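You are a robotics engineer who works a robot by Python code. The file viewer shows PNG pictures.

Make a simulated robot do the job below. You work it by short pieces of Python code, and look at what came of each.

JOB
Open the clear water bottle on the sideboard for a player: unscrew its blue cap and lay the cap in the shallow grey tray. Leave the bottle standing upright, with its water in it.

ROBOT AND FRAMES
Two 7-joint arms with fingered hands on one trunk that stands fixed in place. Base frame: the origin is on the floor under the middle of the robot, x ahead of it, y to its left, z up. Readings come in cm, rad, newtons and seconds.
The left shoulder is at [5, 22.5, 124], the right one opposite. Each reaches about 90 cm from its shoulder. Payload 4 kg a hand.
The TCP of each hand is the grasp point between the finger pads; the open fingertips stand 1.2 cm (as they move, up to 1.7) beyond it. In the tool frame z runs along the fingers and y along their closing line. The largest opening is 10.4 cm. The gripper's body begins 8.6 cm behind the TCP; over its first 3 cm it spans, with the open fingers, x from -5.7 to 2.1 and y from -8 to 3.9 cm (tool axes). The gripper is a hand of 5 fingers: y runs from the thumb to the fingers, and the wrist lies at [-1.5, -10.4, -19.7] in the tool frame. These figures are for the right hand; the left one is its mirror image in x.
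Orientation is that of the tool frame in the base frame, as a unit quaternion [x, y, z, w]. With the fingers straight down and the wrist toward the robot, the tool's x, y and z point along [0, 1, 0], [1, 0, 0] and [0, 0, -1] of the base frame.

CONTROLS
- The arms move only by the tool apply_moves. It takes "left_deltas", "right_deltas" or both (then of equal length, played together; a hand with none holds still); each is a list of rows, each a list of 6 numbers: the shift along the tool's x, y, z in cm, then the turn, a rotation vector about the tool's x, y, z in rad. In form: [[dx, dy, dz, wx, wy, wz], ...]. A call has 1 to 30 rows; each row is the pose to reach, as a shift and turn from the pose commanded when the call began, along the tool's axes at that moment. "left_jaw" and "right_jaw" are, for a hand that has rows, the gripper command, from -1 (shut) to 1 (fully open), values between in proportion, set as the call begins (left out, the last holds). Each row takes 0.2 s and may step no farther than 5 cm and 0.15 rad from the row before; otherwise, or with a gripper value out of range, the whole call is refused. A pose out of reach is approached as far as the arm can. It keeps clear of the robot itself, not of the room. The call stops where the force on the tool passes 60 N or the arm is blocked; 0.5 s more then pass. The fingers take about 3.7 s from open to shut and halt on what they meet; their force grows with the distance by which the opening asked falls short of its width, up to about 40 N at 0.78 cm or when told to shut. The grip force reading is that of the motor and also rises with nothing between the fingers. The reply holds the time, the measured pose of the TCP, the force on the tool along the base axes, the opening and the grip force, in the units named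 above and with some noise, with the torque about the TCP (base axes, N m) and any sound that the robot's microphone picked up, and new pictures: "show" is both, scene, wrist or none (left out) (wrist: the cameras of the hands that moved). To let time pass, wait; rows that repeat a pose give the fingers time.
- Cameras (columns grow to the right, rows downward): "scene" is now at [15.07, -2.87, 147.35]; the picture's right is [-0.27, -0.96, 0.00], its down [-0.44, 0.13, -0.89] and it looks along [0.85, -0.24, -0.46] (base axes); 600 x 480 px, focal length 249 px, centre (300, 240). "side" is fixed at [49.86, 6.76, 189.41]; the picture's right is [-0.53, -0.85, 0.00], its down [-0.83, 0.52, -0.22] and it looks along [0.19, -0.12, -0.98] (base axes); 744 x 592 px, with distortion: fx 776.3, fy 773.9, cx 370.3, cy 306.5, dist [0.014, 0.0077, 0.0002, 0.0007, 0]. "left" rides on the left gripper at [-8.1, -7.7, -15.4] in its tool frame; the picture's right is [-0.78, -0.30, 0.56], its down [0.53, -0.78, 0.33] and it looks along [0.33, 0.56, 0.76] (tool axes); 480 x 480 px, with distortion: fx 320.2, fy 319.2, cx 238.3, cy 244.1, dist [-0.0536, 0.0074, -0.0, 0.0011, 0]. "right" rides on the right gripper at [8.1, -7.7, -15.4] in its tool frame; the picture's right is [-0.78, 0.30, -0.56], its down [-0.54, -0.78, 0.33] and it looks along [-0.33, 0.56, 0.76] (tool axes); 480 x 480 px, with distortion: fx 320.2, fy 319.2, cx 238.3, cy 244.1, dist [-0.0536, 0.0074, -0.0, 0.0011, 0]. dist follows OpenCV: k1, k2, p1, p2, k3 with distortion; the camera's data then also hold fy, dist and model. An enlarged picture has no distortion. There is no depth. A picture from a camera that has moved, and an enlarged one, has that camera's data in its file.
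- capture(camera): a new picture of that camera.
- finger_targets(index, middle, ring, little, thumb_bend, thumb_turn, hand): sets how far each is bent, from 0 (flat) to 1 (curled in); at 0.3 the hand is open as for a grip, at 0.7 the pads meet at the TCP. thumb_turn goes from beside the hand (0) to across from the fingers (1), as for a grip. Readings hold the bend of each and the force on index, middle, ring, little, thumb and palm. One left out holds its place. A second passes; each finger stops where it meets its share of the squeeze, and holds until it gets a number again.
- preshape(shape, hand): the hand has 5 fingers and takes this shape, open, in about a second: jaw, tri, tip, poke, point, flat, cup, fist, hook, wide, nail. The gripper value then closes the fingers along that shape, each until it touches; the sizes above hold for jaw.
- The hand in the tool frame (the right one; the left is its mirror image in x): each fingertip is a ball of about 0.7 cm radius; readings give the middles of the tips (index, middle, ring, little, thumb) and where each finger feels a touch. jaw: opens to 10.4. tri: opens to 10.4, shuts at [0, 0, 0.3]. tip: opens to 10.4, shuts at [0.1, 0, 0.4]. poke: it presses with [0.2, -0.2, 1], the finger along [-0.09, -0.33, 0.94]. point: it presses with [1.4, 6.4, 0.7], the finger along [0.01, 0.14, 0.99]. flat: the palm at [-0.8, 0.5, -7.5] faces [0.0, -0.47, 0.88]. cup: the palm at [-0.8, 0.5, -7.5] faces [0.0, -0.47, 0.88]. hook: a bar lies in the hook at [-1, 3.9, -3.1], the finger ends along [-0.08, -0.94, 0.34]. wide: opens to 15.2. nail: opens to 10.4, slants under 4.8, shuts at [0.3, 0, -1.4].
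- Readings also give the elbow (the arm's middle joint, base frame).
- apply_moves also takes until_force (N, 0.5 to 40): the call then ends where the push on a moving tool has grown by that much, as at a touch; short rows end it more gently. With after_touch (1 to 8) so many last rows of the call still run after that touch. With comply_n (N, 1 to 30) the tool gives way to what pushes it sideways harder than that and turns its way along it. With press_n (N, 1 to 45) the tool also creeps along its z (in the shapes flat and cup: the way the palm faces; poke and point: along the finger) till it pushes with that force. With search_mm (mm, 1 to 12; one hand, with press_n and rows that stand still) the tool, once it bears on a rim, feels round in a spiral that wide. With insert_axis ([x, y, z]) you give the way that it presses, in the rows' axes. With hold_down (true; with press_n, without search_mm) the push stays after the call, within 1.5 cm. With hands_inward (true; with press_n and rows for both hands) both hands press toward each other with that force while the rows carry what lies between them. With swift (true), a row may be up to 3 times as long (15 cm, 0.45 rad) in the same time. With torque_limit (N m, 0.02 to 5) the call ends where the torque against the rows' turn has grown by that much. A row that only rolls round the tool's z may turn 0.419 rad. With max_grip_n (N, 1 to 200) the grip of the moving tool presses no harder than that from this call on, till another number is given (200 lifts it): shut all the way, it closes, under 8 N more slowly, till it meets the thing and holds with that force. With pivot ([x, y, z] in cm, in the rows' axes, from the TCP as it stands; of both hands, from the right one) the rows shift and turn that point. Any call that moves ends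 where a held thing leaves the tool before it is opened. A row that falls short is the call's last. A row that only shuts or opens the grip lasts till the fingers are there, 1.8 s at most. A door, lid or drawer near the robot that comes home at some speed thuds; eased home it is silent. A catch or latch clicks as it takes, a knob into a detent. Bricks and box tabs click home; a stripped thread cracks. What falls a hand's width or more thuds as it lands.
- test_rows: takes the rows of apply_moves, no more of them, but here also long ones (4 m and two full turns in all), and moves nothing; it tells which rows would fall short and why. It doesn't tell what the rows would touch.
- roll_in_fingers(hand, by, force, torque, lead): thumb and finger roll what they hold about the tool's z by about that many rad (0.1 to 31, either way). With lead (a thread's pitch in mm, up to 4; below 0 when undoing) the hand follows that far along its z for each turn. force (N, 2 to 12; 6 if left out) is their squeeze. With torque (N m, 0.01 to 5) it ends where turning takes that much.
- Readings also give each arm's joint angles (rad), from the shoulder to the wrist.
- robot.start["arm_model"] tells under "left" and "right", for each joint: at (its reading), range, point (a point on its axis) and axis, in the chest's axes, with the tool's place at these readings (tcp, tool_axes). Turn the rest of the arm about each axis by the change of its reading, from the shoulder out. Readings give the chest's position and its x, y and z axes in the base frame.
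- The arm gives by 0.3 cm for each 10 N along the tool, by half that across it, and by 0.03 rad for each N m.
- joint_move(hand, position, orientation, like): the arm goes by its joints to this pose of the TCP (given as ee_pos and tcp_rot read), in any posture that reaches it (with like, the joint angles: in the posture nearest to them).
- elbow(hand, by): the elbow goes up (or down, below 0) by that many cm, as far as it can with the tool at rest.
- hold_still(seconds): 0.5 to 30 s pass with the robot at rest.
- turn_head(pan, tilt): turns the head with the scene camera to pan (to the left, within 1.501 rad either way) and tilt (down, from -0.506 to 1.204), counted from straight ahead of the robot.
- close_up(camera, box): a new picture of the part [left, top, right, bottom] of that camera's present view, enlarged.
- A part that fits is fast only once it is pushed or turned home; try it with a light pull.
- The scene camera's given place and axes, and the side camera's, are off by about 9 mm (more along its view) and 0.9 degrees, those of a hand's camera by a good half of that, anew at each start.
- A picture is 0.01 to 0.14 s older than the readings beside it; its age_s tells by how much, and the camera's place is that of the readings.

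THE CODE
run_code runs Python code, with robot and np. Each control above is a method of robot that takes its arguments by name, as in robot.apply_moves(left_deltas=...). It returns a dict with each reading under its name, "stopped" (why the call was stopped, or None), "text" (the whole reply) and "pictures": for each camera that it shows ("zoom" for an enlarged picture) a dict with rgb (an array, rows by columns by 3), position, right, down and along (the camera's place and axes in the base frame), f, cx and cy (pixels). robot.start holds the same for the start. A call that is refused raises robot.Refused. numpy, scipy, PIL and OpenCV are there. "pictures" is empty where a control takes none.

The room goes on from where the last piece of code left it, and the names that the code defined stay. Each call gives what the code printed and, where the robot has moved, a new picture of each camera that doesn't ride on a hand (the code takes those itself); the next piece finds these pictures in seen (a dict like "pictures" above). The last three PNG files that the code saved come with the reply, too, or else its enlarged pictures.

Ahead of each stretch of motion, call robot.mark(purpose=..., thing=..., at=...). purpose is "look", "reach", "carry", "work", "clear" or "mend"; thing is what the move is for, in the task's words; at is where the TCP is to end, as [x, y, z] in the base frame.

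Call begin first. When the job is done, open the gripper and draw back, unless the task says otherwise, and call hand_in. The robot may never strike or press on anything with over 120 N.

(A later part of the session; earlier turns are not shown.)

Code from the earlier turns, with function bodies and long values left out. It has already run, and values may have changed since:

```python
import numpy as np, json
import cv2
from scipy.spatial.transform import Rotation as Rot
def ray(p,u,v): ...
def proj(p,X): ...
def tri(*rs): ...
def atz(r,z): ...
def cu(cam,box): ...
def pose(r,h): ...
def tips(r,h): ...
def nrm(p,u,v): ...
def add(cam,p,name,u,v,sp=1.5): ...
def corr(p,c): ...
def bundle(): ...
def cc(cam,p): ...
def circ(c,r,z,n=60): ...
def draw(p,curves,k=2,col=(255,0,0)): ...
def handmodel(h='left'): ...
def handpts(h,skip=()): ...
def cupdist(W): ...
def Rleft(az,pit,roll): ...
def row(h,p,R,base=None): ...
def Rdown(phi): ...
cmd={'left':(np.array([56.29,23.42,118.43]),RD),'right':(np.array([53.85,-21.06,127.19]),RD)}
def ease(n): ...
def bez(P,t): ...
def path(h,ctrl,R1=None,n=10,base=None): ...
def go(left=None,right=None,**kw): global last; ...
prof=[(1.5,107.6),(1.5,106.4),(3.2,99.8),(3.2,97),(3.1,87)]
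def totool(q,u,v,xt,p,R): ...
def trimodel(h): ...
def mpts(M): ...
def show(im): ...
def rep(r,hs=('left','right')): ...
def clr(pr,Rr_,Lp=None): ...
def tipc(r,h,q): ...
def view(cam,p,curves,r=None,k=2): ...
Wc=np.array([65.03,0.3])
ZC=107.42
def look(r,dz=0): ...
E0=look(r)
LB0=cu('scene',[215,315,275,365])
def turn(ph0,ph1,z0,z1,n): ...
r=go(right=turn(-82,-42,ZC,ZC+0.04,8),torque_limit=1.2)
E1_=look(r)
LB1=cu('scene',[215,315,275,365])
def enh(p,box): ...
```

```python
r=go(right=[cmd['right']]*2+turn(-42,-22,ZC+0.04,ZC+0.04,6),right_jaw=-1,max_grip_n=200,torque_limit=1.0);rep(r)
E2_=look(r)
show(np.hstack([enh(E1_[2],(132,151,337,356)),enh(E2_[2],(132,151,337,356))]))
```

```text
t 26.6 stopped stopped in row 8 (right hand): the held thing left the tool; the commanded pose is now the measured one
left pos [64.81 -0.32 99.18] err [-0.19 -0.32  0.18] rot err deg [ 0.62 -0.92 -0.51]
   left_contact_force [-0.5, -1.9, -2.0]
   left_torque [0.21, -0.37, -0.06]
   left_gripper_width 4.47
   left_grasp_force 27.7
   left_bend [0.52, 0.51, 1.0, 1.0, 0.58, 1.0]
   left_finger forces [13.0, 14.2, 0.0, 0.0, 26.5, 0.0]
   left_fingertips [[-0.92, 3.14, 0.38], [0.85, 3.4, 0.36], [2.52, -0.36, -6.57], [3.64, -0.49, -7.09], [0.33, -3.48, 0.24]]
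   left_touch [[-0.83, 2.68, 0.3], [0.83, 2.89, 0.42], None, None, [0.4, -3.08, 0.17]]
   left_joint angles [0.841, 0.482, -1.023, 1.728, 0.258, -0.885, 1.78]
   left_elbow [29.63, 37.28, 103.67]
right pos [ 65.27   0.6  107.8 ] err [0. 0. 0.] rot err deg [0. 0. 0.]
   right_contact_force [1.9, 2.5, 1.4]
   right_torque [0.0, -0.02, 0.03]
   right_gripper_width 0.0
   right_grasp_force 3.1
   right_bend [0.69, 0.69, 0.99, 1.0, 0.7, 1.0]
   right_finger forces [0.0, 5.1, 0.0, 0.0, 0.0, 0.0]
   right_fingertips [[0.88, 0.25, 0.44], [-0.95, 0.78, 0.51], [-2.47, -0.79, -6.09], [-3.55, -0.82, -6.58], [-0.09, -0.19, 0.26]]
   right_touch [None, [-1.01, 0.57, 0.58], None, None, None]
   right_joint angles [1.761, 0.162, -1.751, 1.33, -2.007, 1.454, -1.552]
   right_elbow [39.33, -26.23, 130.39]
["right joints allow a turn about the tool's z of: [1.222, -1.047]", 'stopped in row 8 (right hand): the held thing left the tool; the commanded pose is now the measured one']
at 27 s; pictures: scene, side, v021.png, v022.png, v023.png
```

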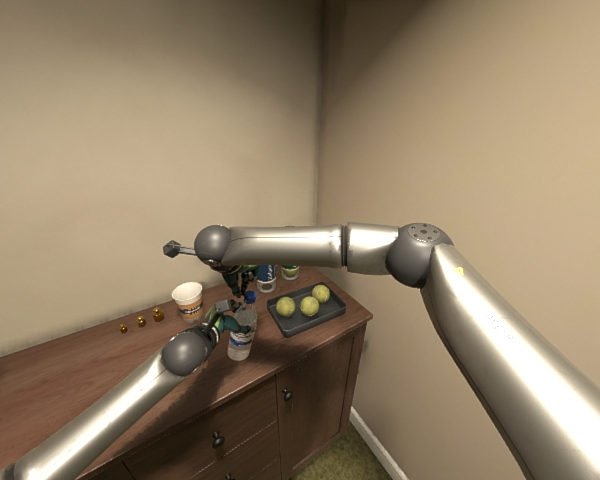

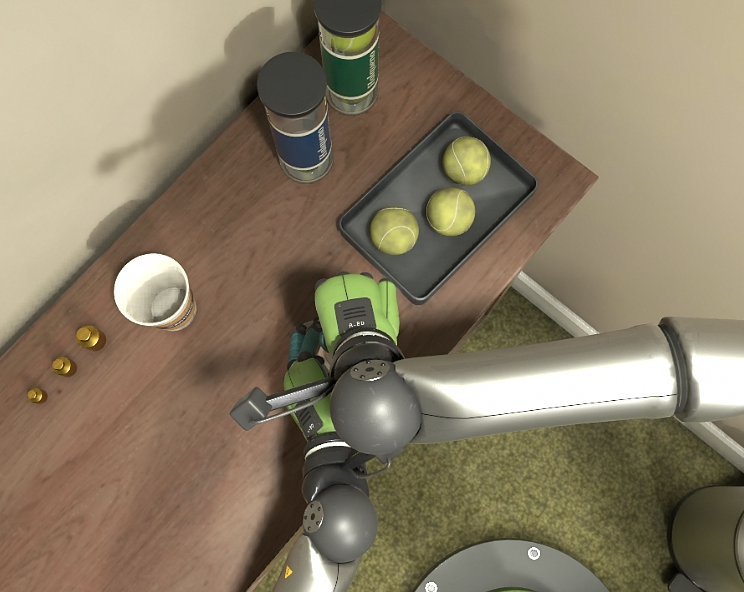

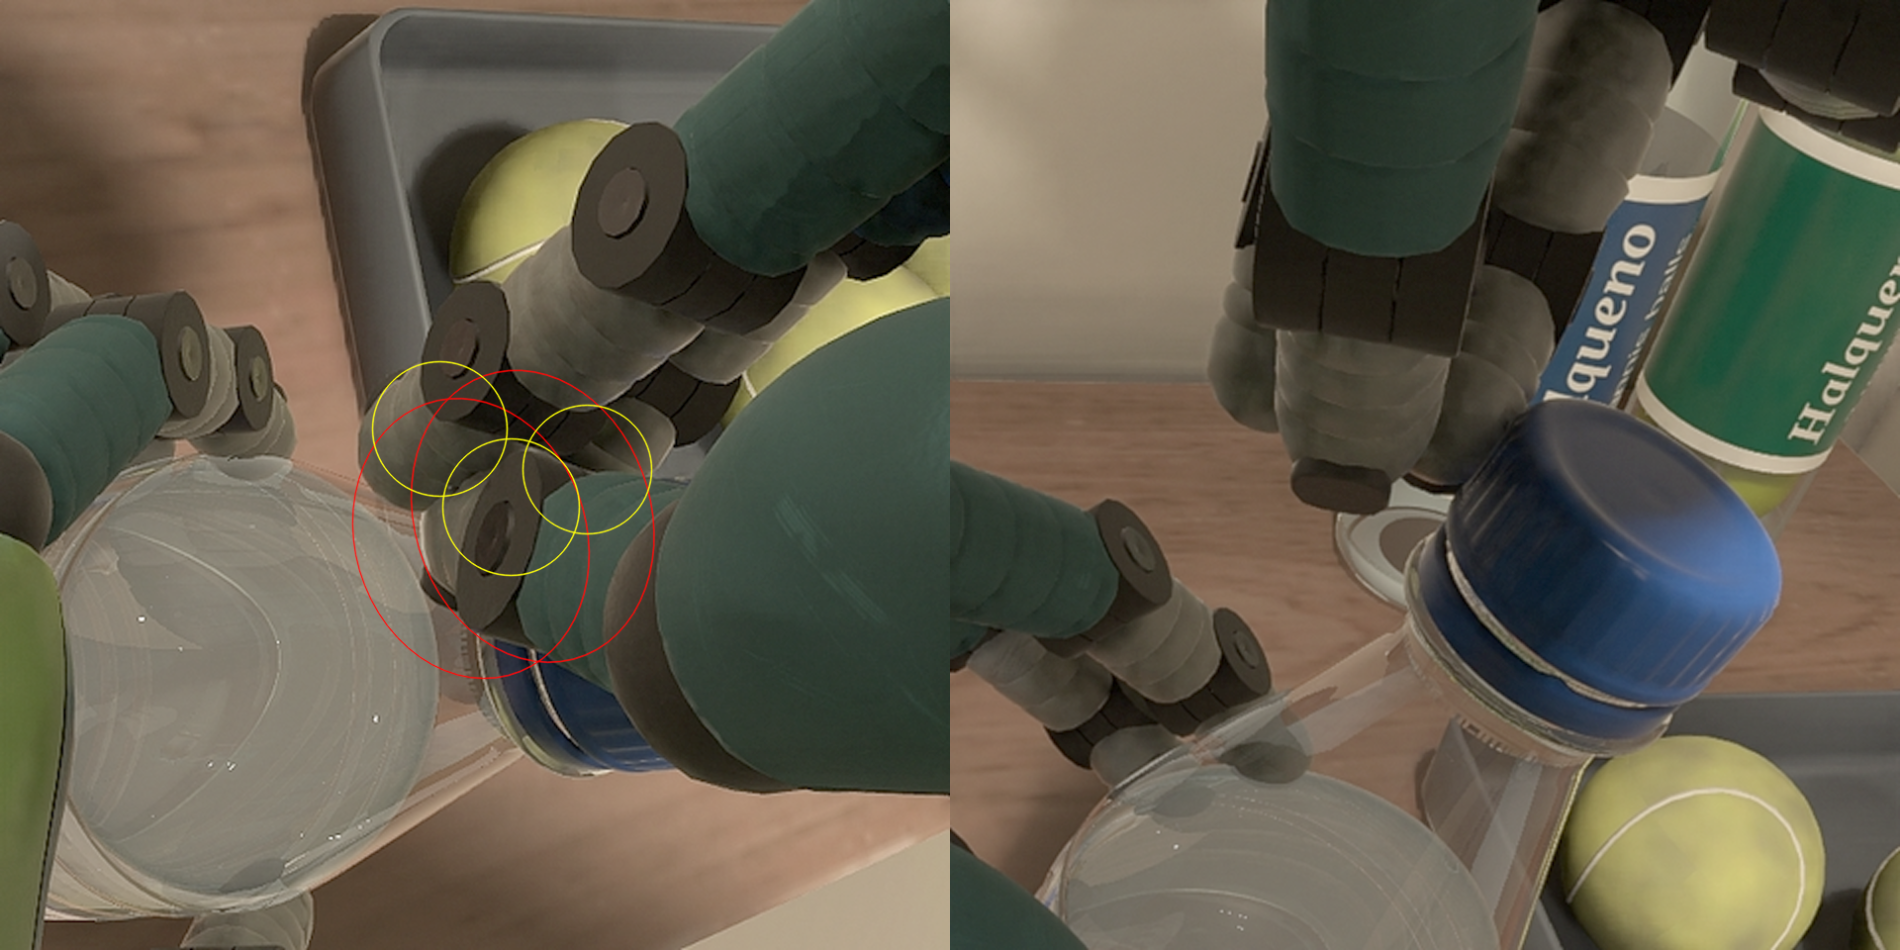

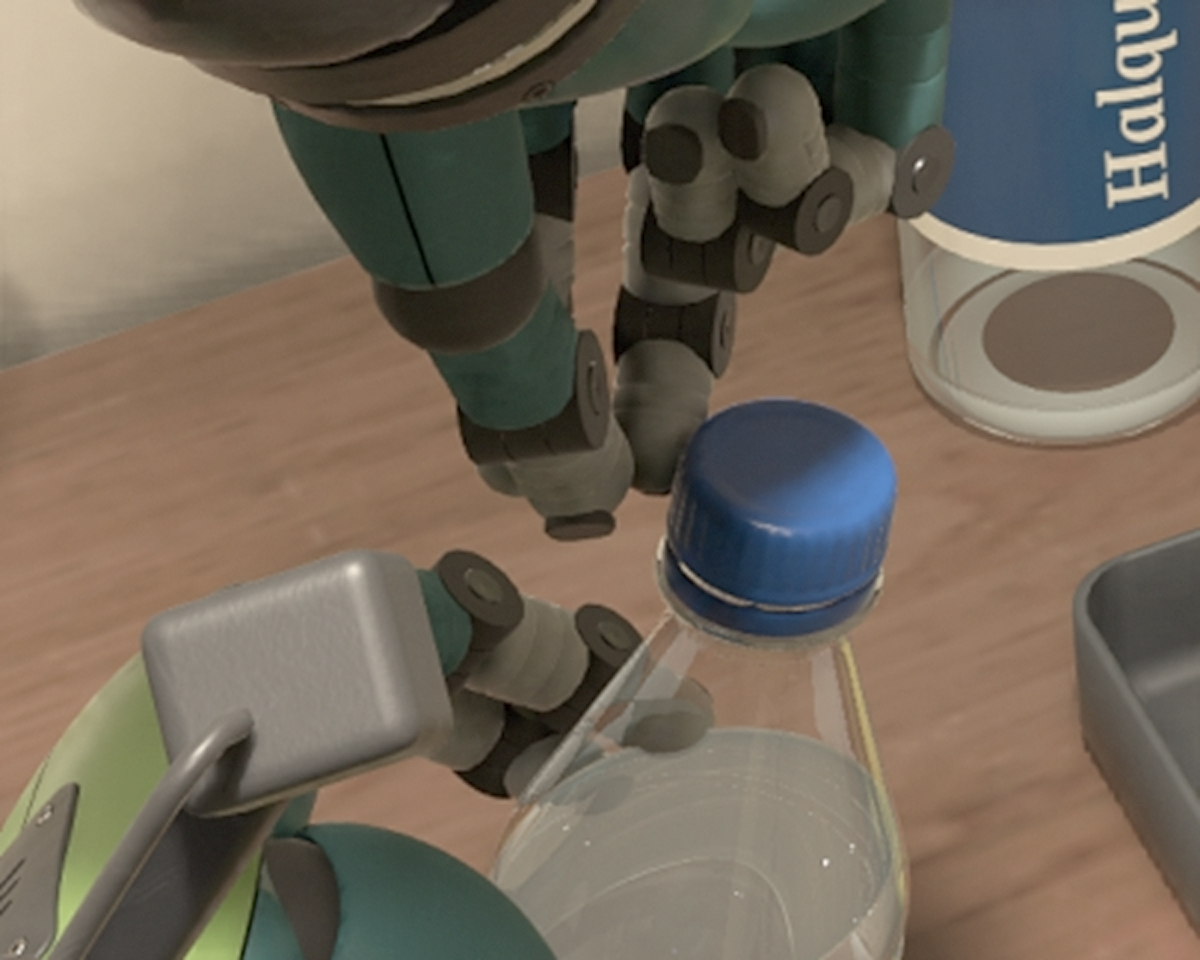

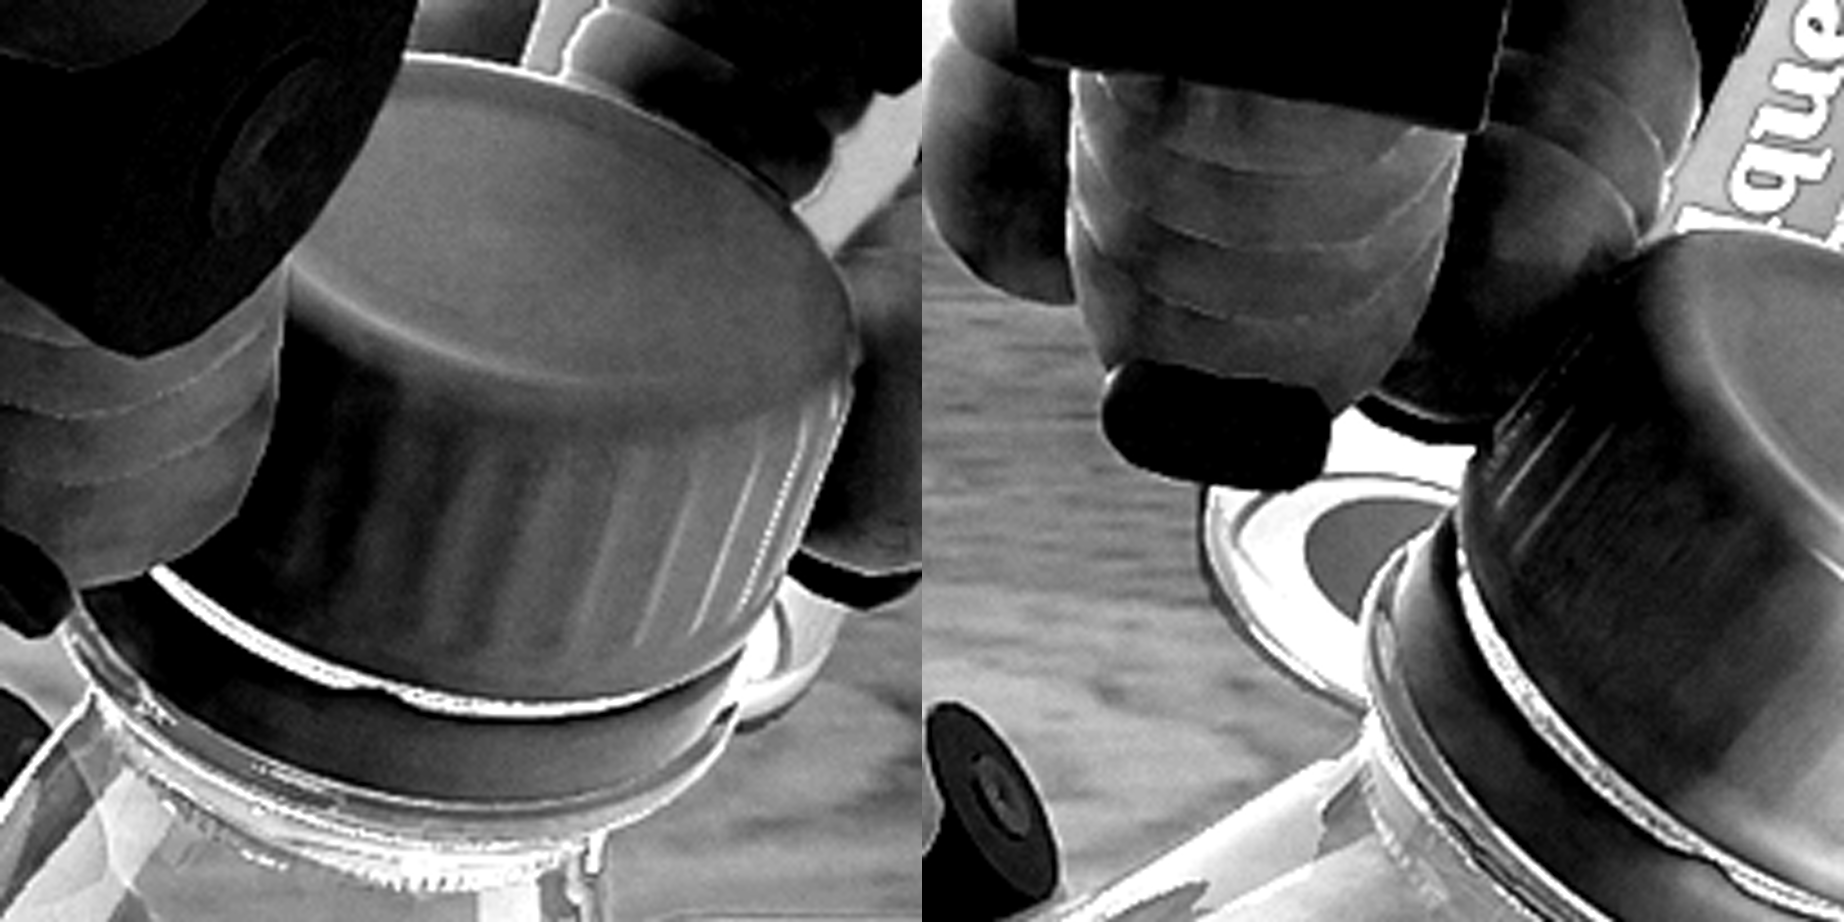

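```python
F1=cu('scene',[195,280,285,370]);F2=robot.capture(camera='left')['pictures']['left'];F3=cu('right',[90,230,290,430])
def bcurves(top,axis,pf=None):
    axis=np.array(axis,float);axis/=np.linalg.norm(axis)
    a=np.cross(axis,[1,0,0]);a/=np.linalg.norm(a);b=np.cross(axis,a)
    t=np.linspace(0,2*np.pi,60)[:,None]
    return [np.array(top)+axis*(z-107.75)+r_*(np.cos(t)*a+np.sin(t)*b) for r_,z in (pf or prof)]
top,e=tri(ray(cc('scene',E2_[1]),793/2,462/2),ray(cc('left',E2_[2]),(1655-950)*480/950,507*480/950));print(top,e)
ax=top-np.array([64.85,-0.2,98.9]);print(ax/np.linalg.norm(ax),np.linalg.norm(ax))
bc=bcurves(top,ax)
show(view('scene',F1,bc));show(np.hstack([view('left',F2,bc),view('right',F3,bc)]))
```

```text
[ 64.83  -2.5  107.28] [0.13, 0.13]
[-0.   -0.26  0.96] 8.691443205388623
at 27 s; pictures: v024.png, v025.png
```

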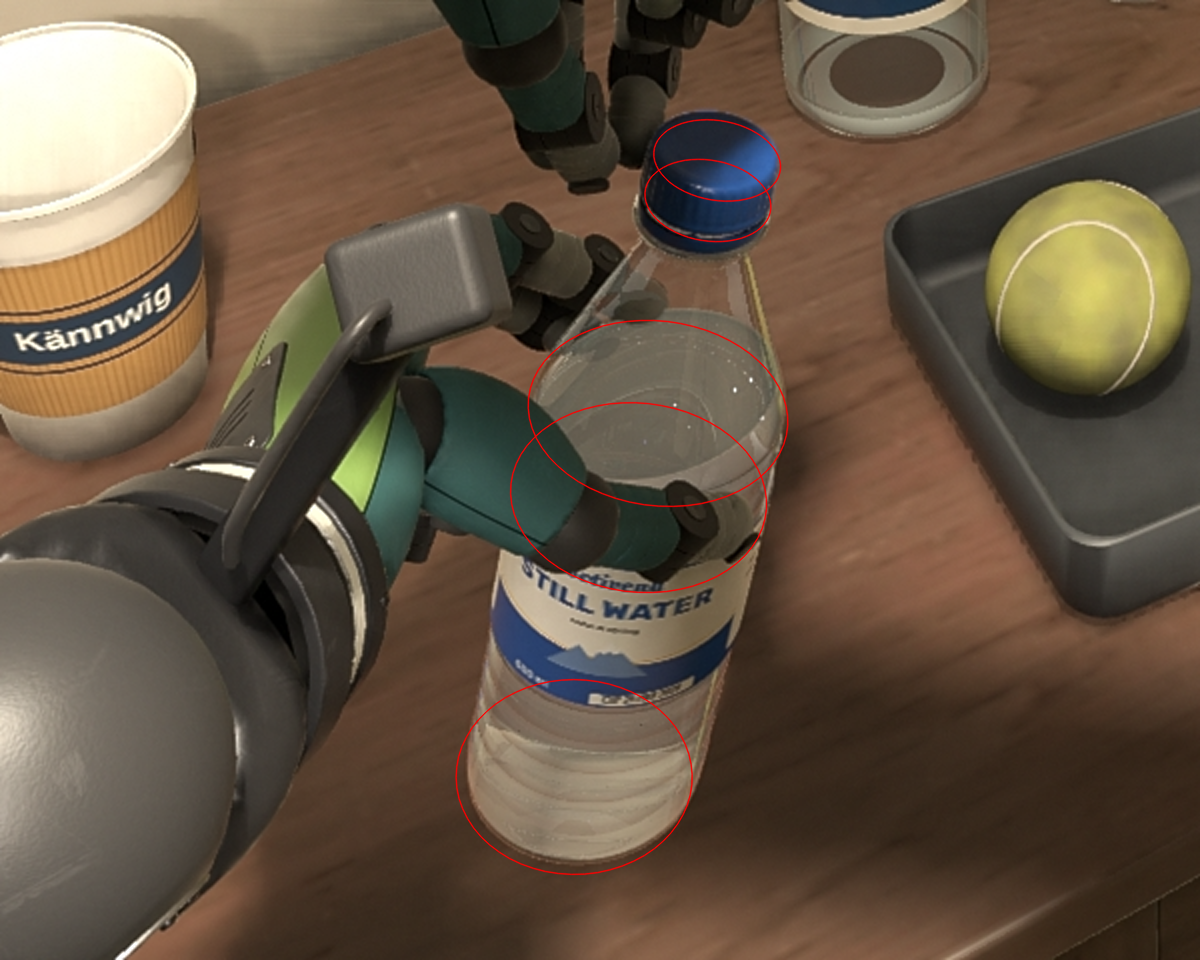

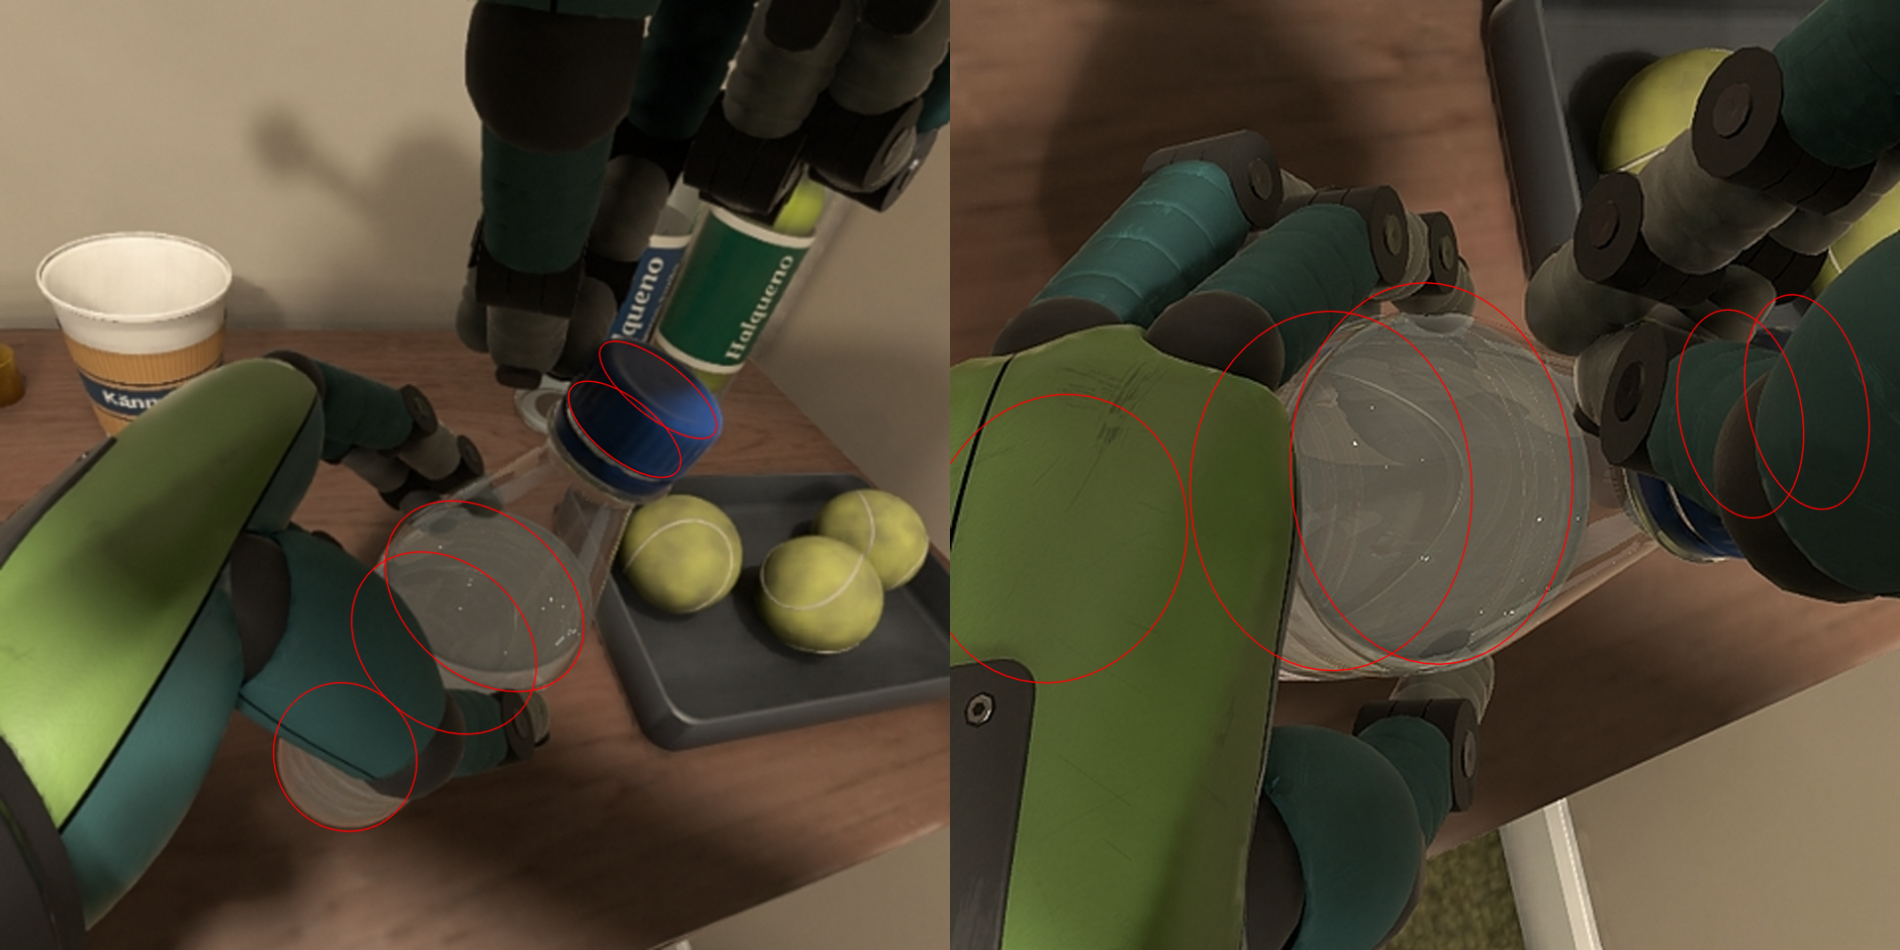

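```python
robot.mark(purpose='mend',thing='blue cap',at=[65.0,0.3,111.5])
p0,R0=cmd['right']
pa=path('right',[p0+[0.3,0.7,2.5],np.r_[Wc,111.5]],None,6)
pb=path('right',[np.r_[Wc,111.5]],Rdown(-84),12)
pr=[(pa[min(i,5)][0],pb[i][1]) for i in range(12)]
t=robot.test_rows(right_deltas=[row('right',p,R) for p,R in pr])['text'];print(t)
if t.startswith('every'):
    r=go(right=pr,right_jaw=-0.12);rep(r)
    F1=cu('scene',[195,280,285,370]);F2=cu('left',[110,130,410,430]);F3=cu('right',[60,230,260,430])
    show(view('scene',F1,bc));show(np.hstack([view('left',F2,bc),view('right',F3,bc)]))
```

```text
every row is in reach
right fingertips at the last pose, as now bent (base frame): [[65.9, 0.0, 111.0], [64.1, -0.6, 110.9], [62.4, 0.5, 117.4], [61.2, 0.6, 117.9], [64.8, 0.5, 111.2]]
t 29.8 stopped None
left pos [64.83 -0.31 99.13] err [-0.17 -0.31  0.13] rot err deg [ 0.18 -0.57 -0.37]
   left_contact_force [-0.8, -0.2, -3.6]
   left_torque [-0.04, 0.01, -0.02]
   left_gripper_width 4.45
   left_grasp_force 27.9
   left_bend [0.51, 0.5, 1.0, 1.0, 0.55, 1.0]
   left_finger forces [13.4, 14.3, 0.0, 0.0, 27.7, 0.0]
   left_fingertips [[-0.79, 3.19, 0.36], [0.92, 3.16, 0.32], [2.52, -0.36, -6.57], [3.64, -0.49, -7.09], [0.1, -3.46, 0.33]]
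   left_touch [[-0.77, 2.78, 0.44], [0.86, 2.92, 0.53], None, None, [0.07, -2.93, 0.2]]
   left_joint angles [0.84, 0.482, -1.021, 1.724, 0.269, -0.885, 1.784]
   left_elbow [29.63, 37.28, 103.67]
right pos [ 64.98   0.14 111.58] err [-0.05 -0.16  0.08] rot err deg [ 0.1   0.23 -0.16]
   right_contact_force [-0.1, -0.5, 0.2]
   right_torque [-0.01, -0.03, 0.02]
   right_gripper_width 4.66
   right_grasp_force 0.1
   right_bend [0.52, 0.52, 0.95, 0.97, 0.52, 1.0]
   right_finger forces [0.0, 0.0, 0.0, 0.1, 0.0, 0.0]
   right_fingertips [[0.89, 3.08, 0.39], [-0.89, 2.93, 0.46], [-2.56, -0.71, -5.59], [-3.59, -0.76, -6.21], [0.03, -3.18, 0.29]]
   right_joint angles [1.747, -0.255, -1.745, 0.546, -1.827, 1.995, -1.007]
   right_elbow [37.7, -11.54, 129.5]
["right joints allow a turn about the tool's z of: [0.0, -2.269]"]
at 30 s; pictures: scene, side, v026.png, v027.png
```

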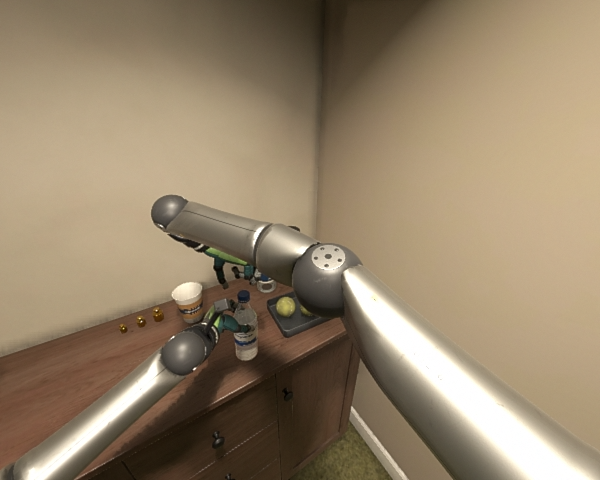

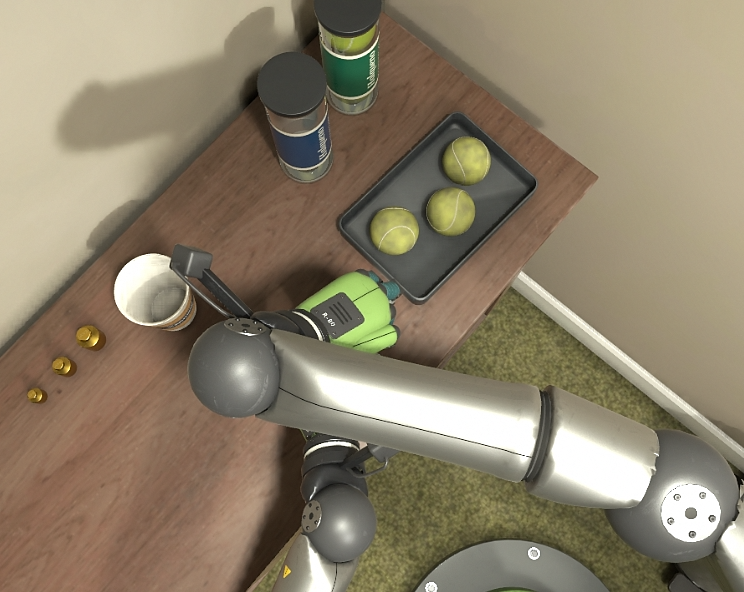

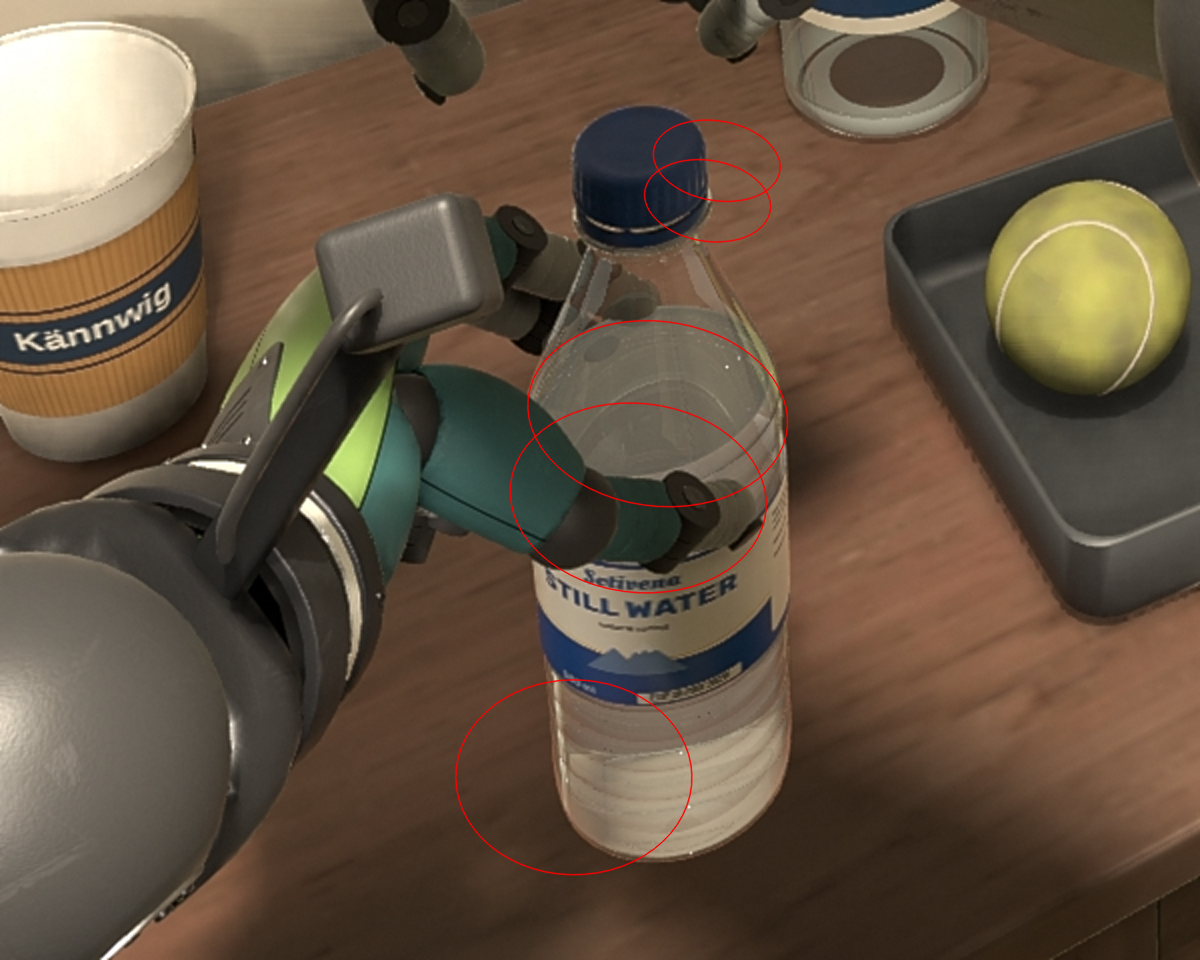

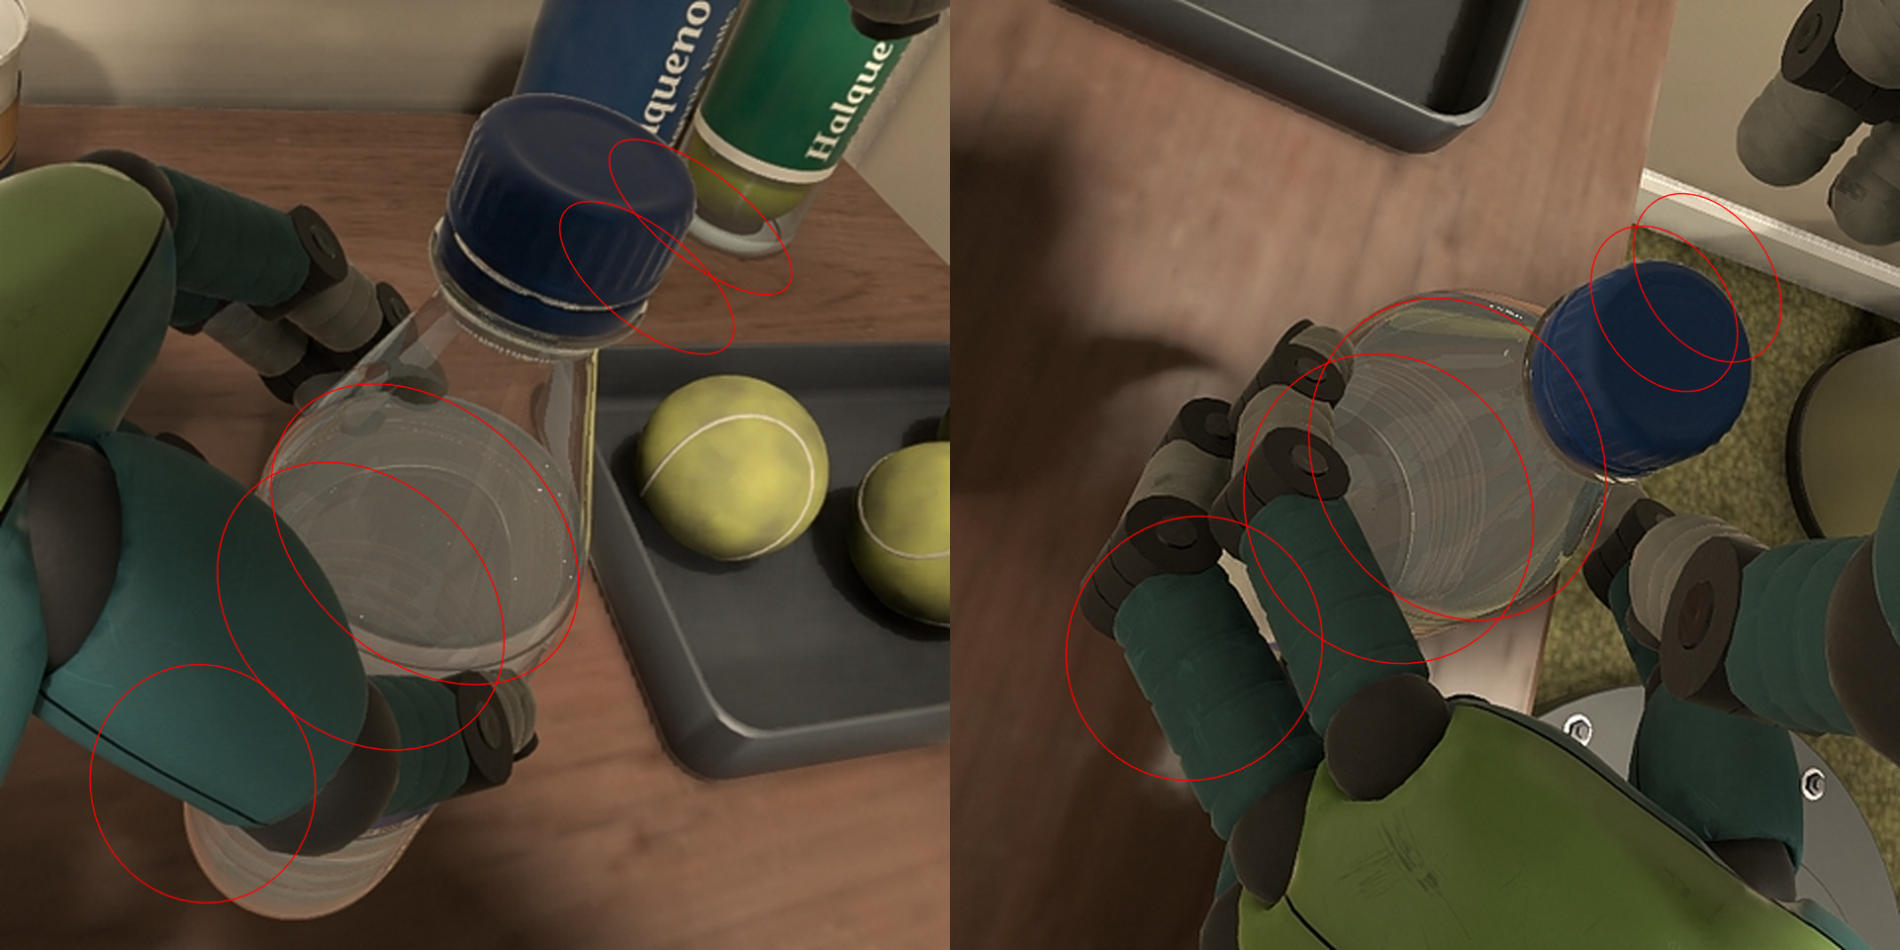

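```python
cmd['left']=pose(r,'left')
top,e=tri(ray(cc('scene',F1),639/2,152/2),ray(cc('left',F2),583*480/950,162*480/950));print(top,e)
top2,e=tri(ray(cc('right',F3),(1667-950)*480/950,358*480/950),ray(cc('left',F2),583*480/950,162*480/950));print(top2,e)
print(atz(ray(cc('scene',F1),675/2,768/2),87.2),atz(ray(cc('left',F2),298*480/950,803*480/950),87.2))
bot=np.array([64.7,0.4,87.2]);ax=top-bot;print(ax/np.linalg.norm(ax))
bc=bcurves(top,ax)
show(view('scene',F1,bc));show(np.hstack([view('left',F2,bc),view('right',F3,bc)]))
G=cu('left',[170,80,390,300])
show(np.hstack([enh(E0[2],(140,160,345,365)),enh(G,(158,166,363,371))]))
```

```text
[ 65.2   -0.72 107.4 ] [0.04, 0.04]
[ 64.97  -0.67 107.49] [0.0, 0.0]
[64.41  0.39 87.2 ] [64.36  0.51 87.2 ]
[ 0.02 -0.06  1.  ]
at 30 s; pictures: v028.png, v029.png, v030.png
```

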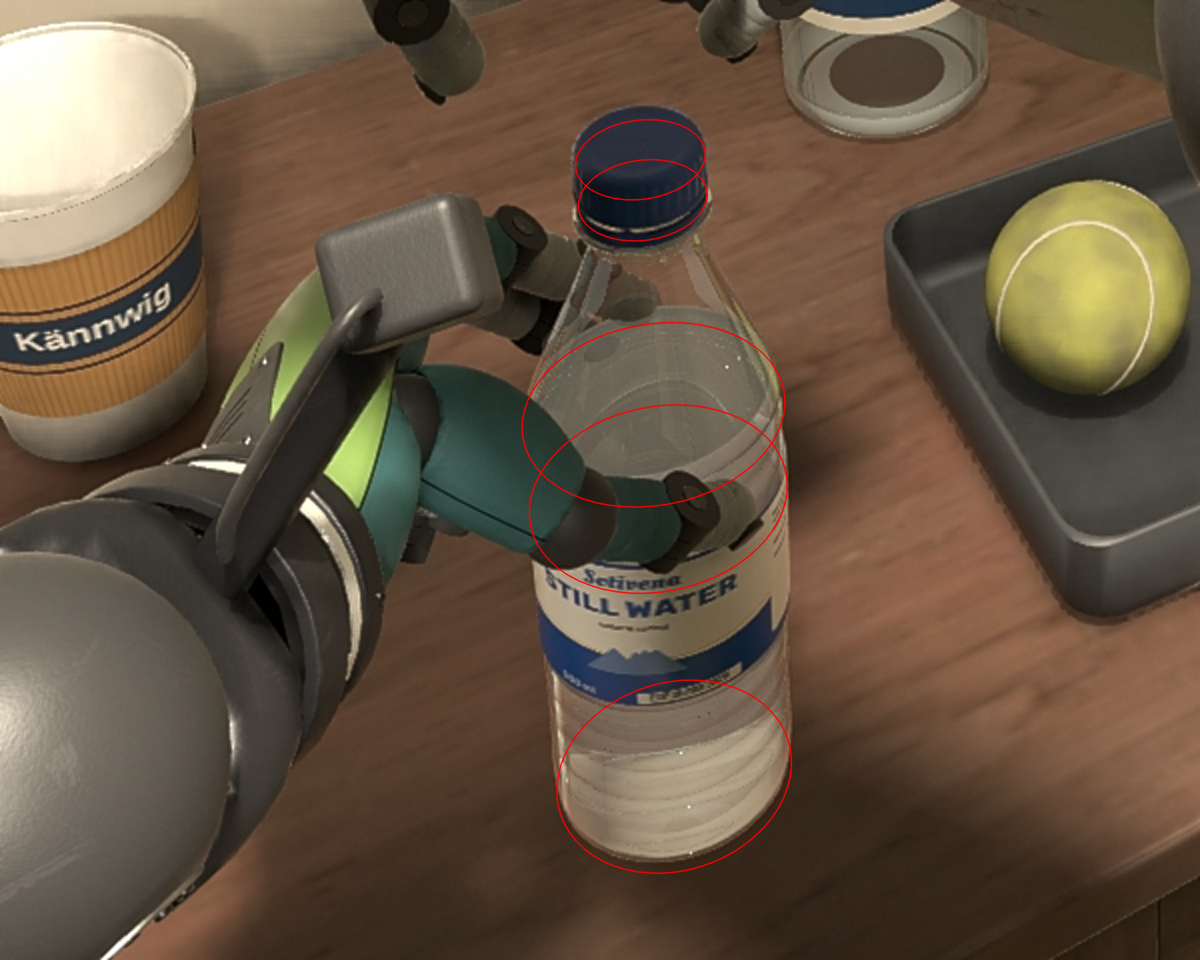

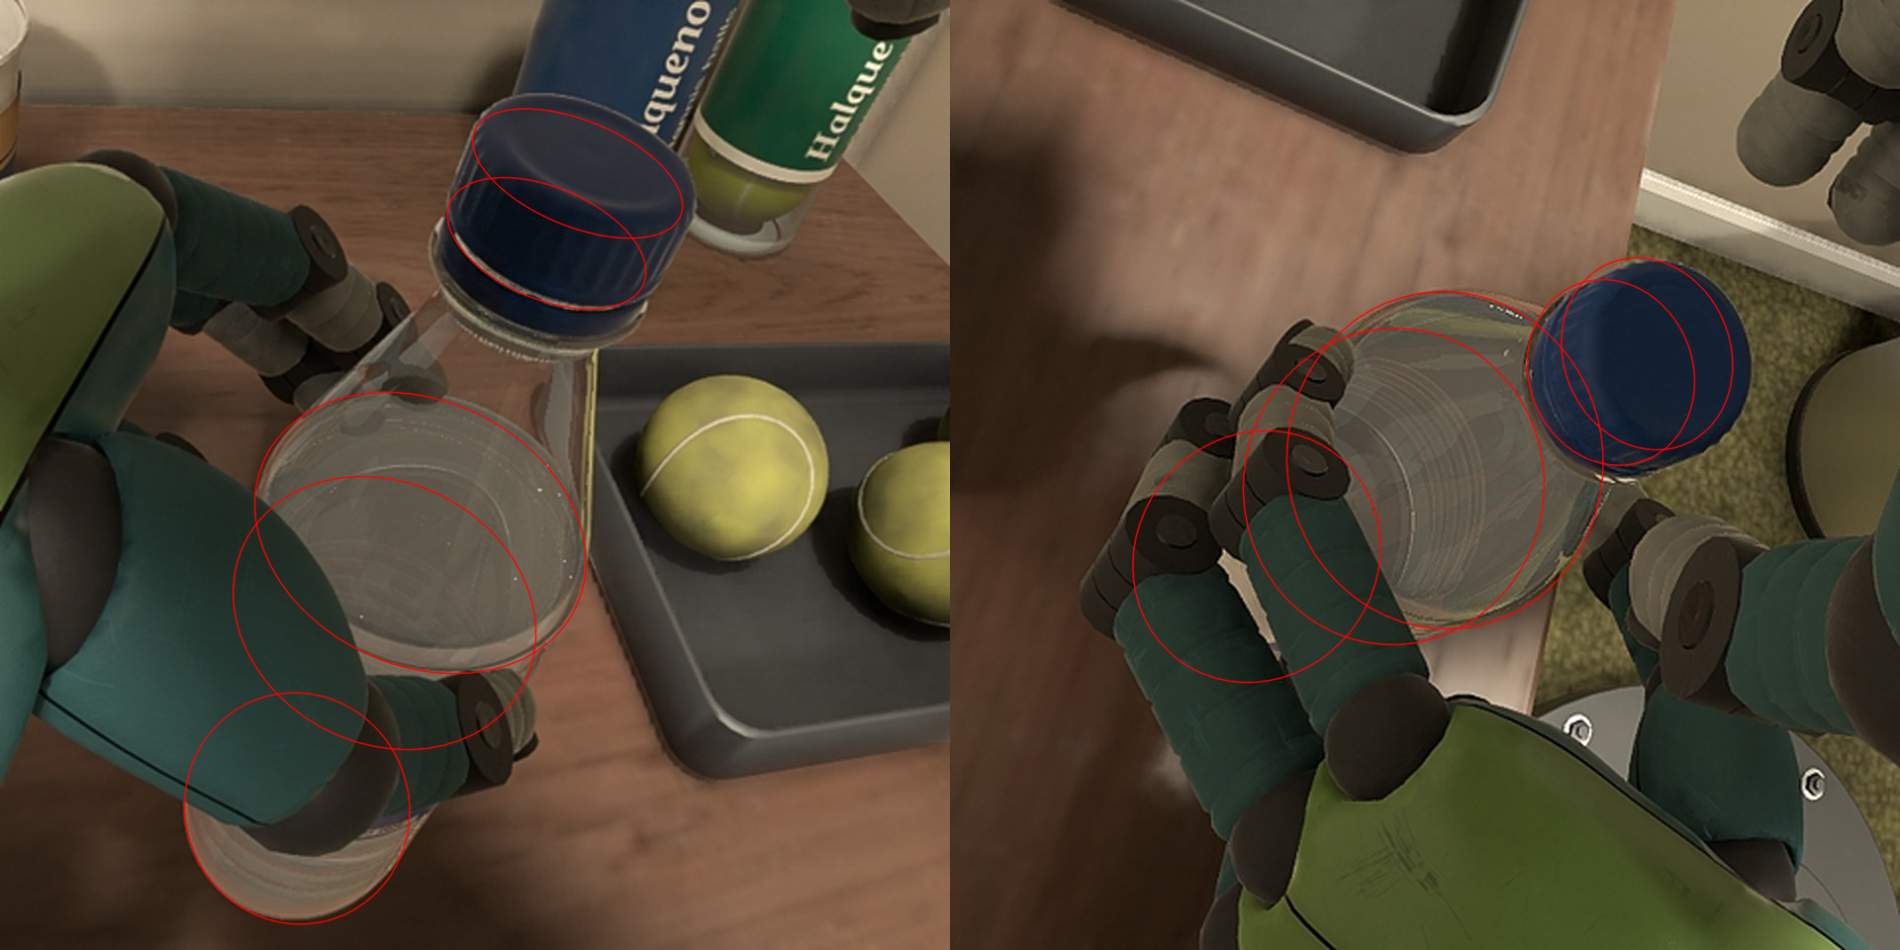

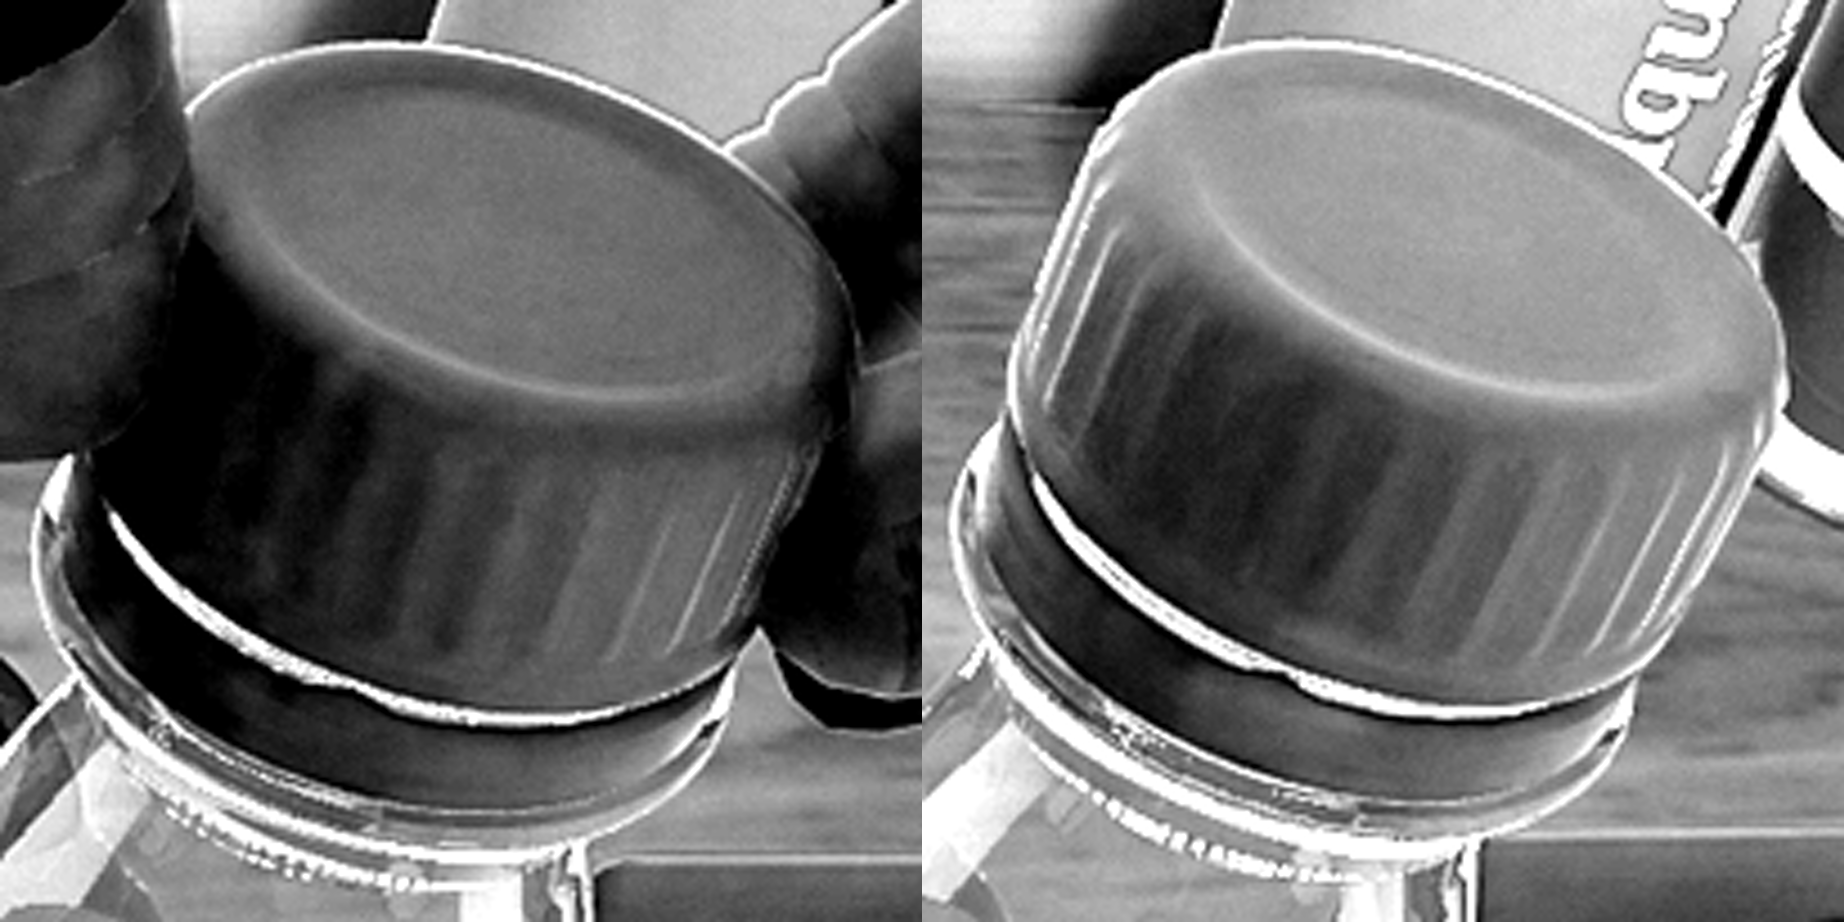

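```python
robot.mark(purpose='mend',thing='clear water bottle',at=[65.0,0.0,98.7])
p0,R0=cmd['left']
RW2=Rot.from_rotvec([-0.052,-0.012,0])*R0
pl=path('left',[np.array([65.0,0.0,99.2])],RW2,3)+[(np.array([65.0,0.0,z]),RW2) for z in (99.0,98.85,98.7,98.55,98.4)]
r=go(left=pl+[pl[-1]],left_jaw=-1,max_grip_n=38);rep(r,['left'])
F1=cu('scene',[195,280,285,370]);F2=cu('left',[110,130,410,430]);F3=cu('right',[60,230,260,430])
bc=bcurves([65,0.1,107.75],[0,0,1])
show(view('scene',F1,bc));show(np.hstack([view('left',F2,bc),view('right',F3,bcurves([65.03,0.3,107.75],[0,0,1])[:2],r)]))
```

```text
t 31.8 stopped None
left pos [65.04 -0.01 99.01] err [ 0.04 -0.01  0.61] rot err deg [-0.02 -0.21 -0.14]
   left_contact_force [1.0, 0.5, 5.0]
   left_torque [0.02, -0.04, -0.03]
   left_gripper_width 4.29
   left_grasp_force 37.6
   left_bend [0.51, 0.5, 1.0, 1.0, 0.55, 1.0]
   left_finger forces [19.1, 17.9, 0.0, 0.1, 34.2, 0.0]
   left_fingertips [[-0.88, 3.14, 0.41], [0.73, 3.25, 0.38], [2.52, -0.36, -6.57], [3.64, -0.49, -7.09], [-0.1, -3.2, 0.23]]
   left_touch [[-0.8, 2.82, 0.28], [0.81, 2.89, 0.45], None, None, [0.0, -2.9, 0.17]]
   left_joint angles [0.803, 0.49, -0.995, 1.716, 0.25, -0.815, 1.803]
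   left_elbow [28.54, 37.66, 102.78]
["left joints allow a turn about the tool's z of: [4.014, -1.745]"]
at 32 s; pictures: scene, side, v031.png, v032.png
```

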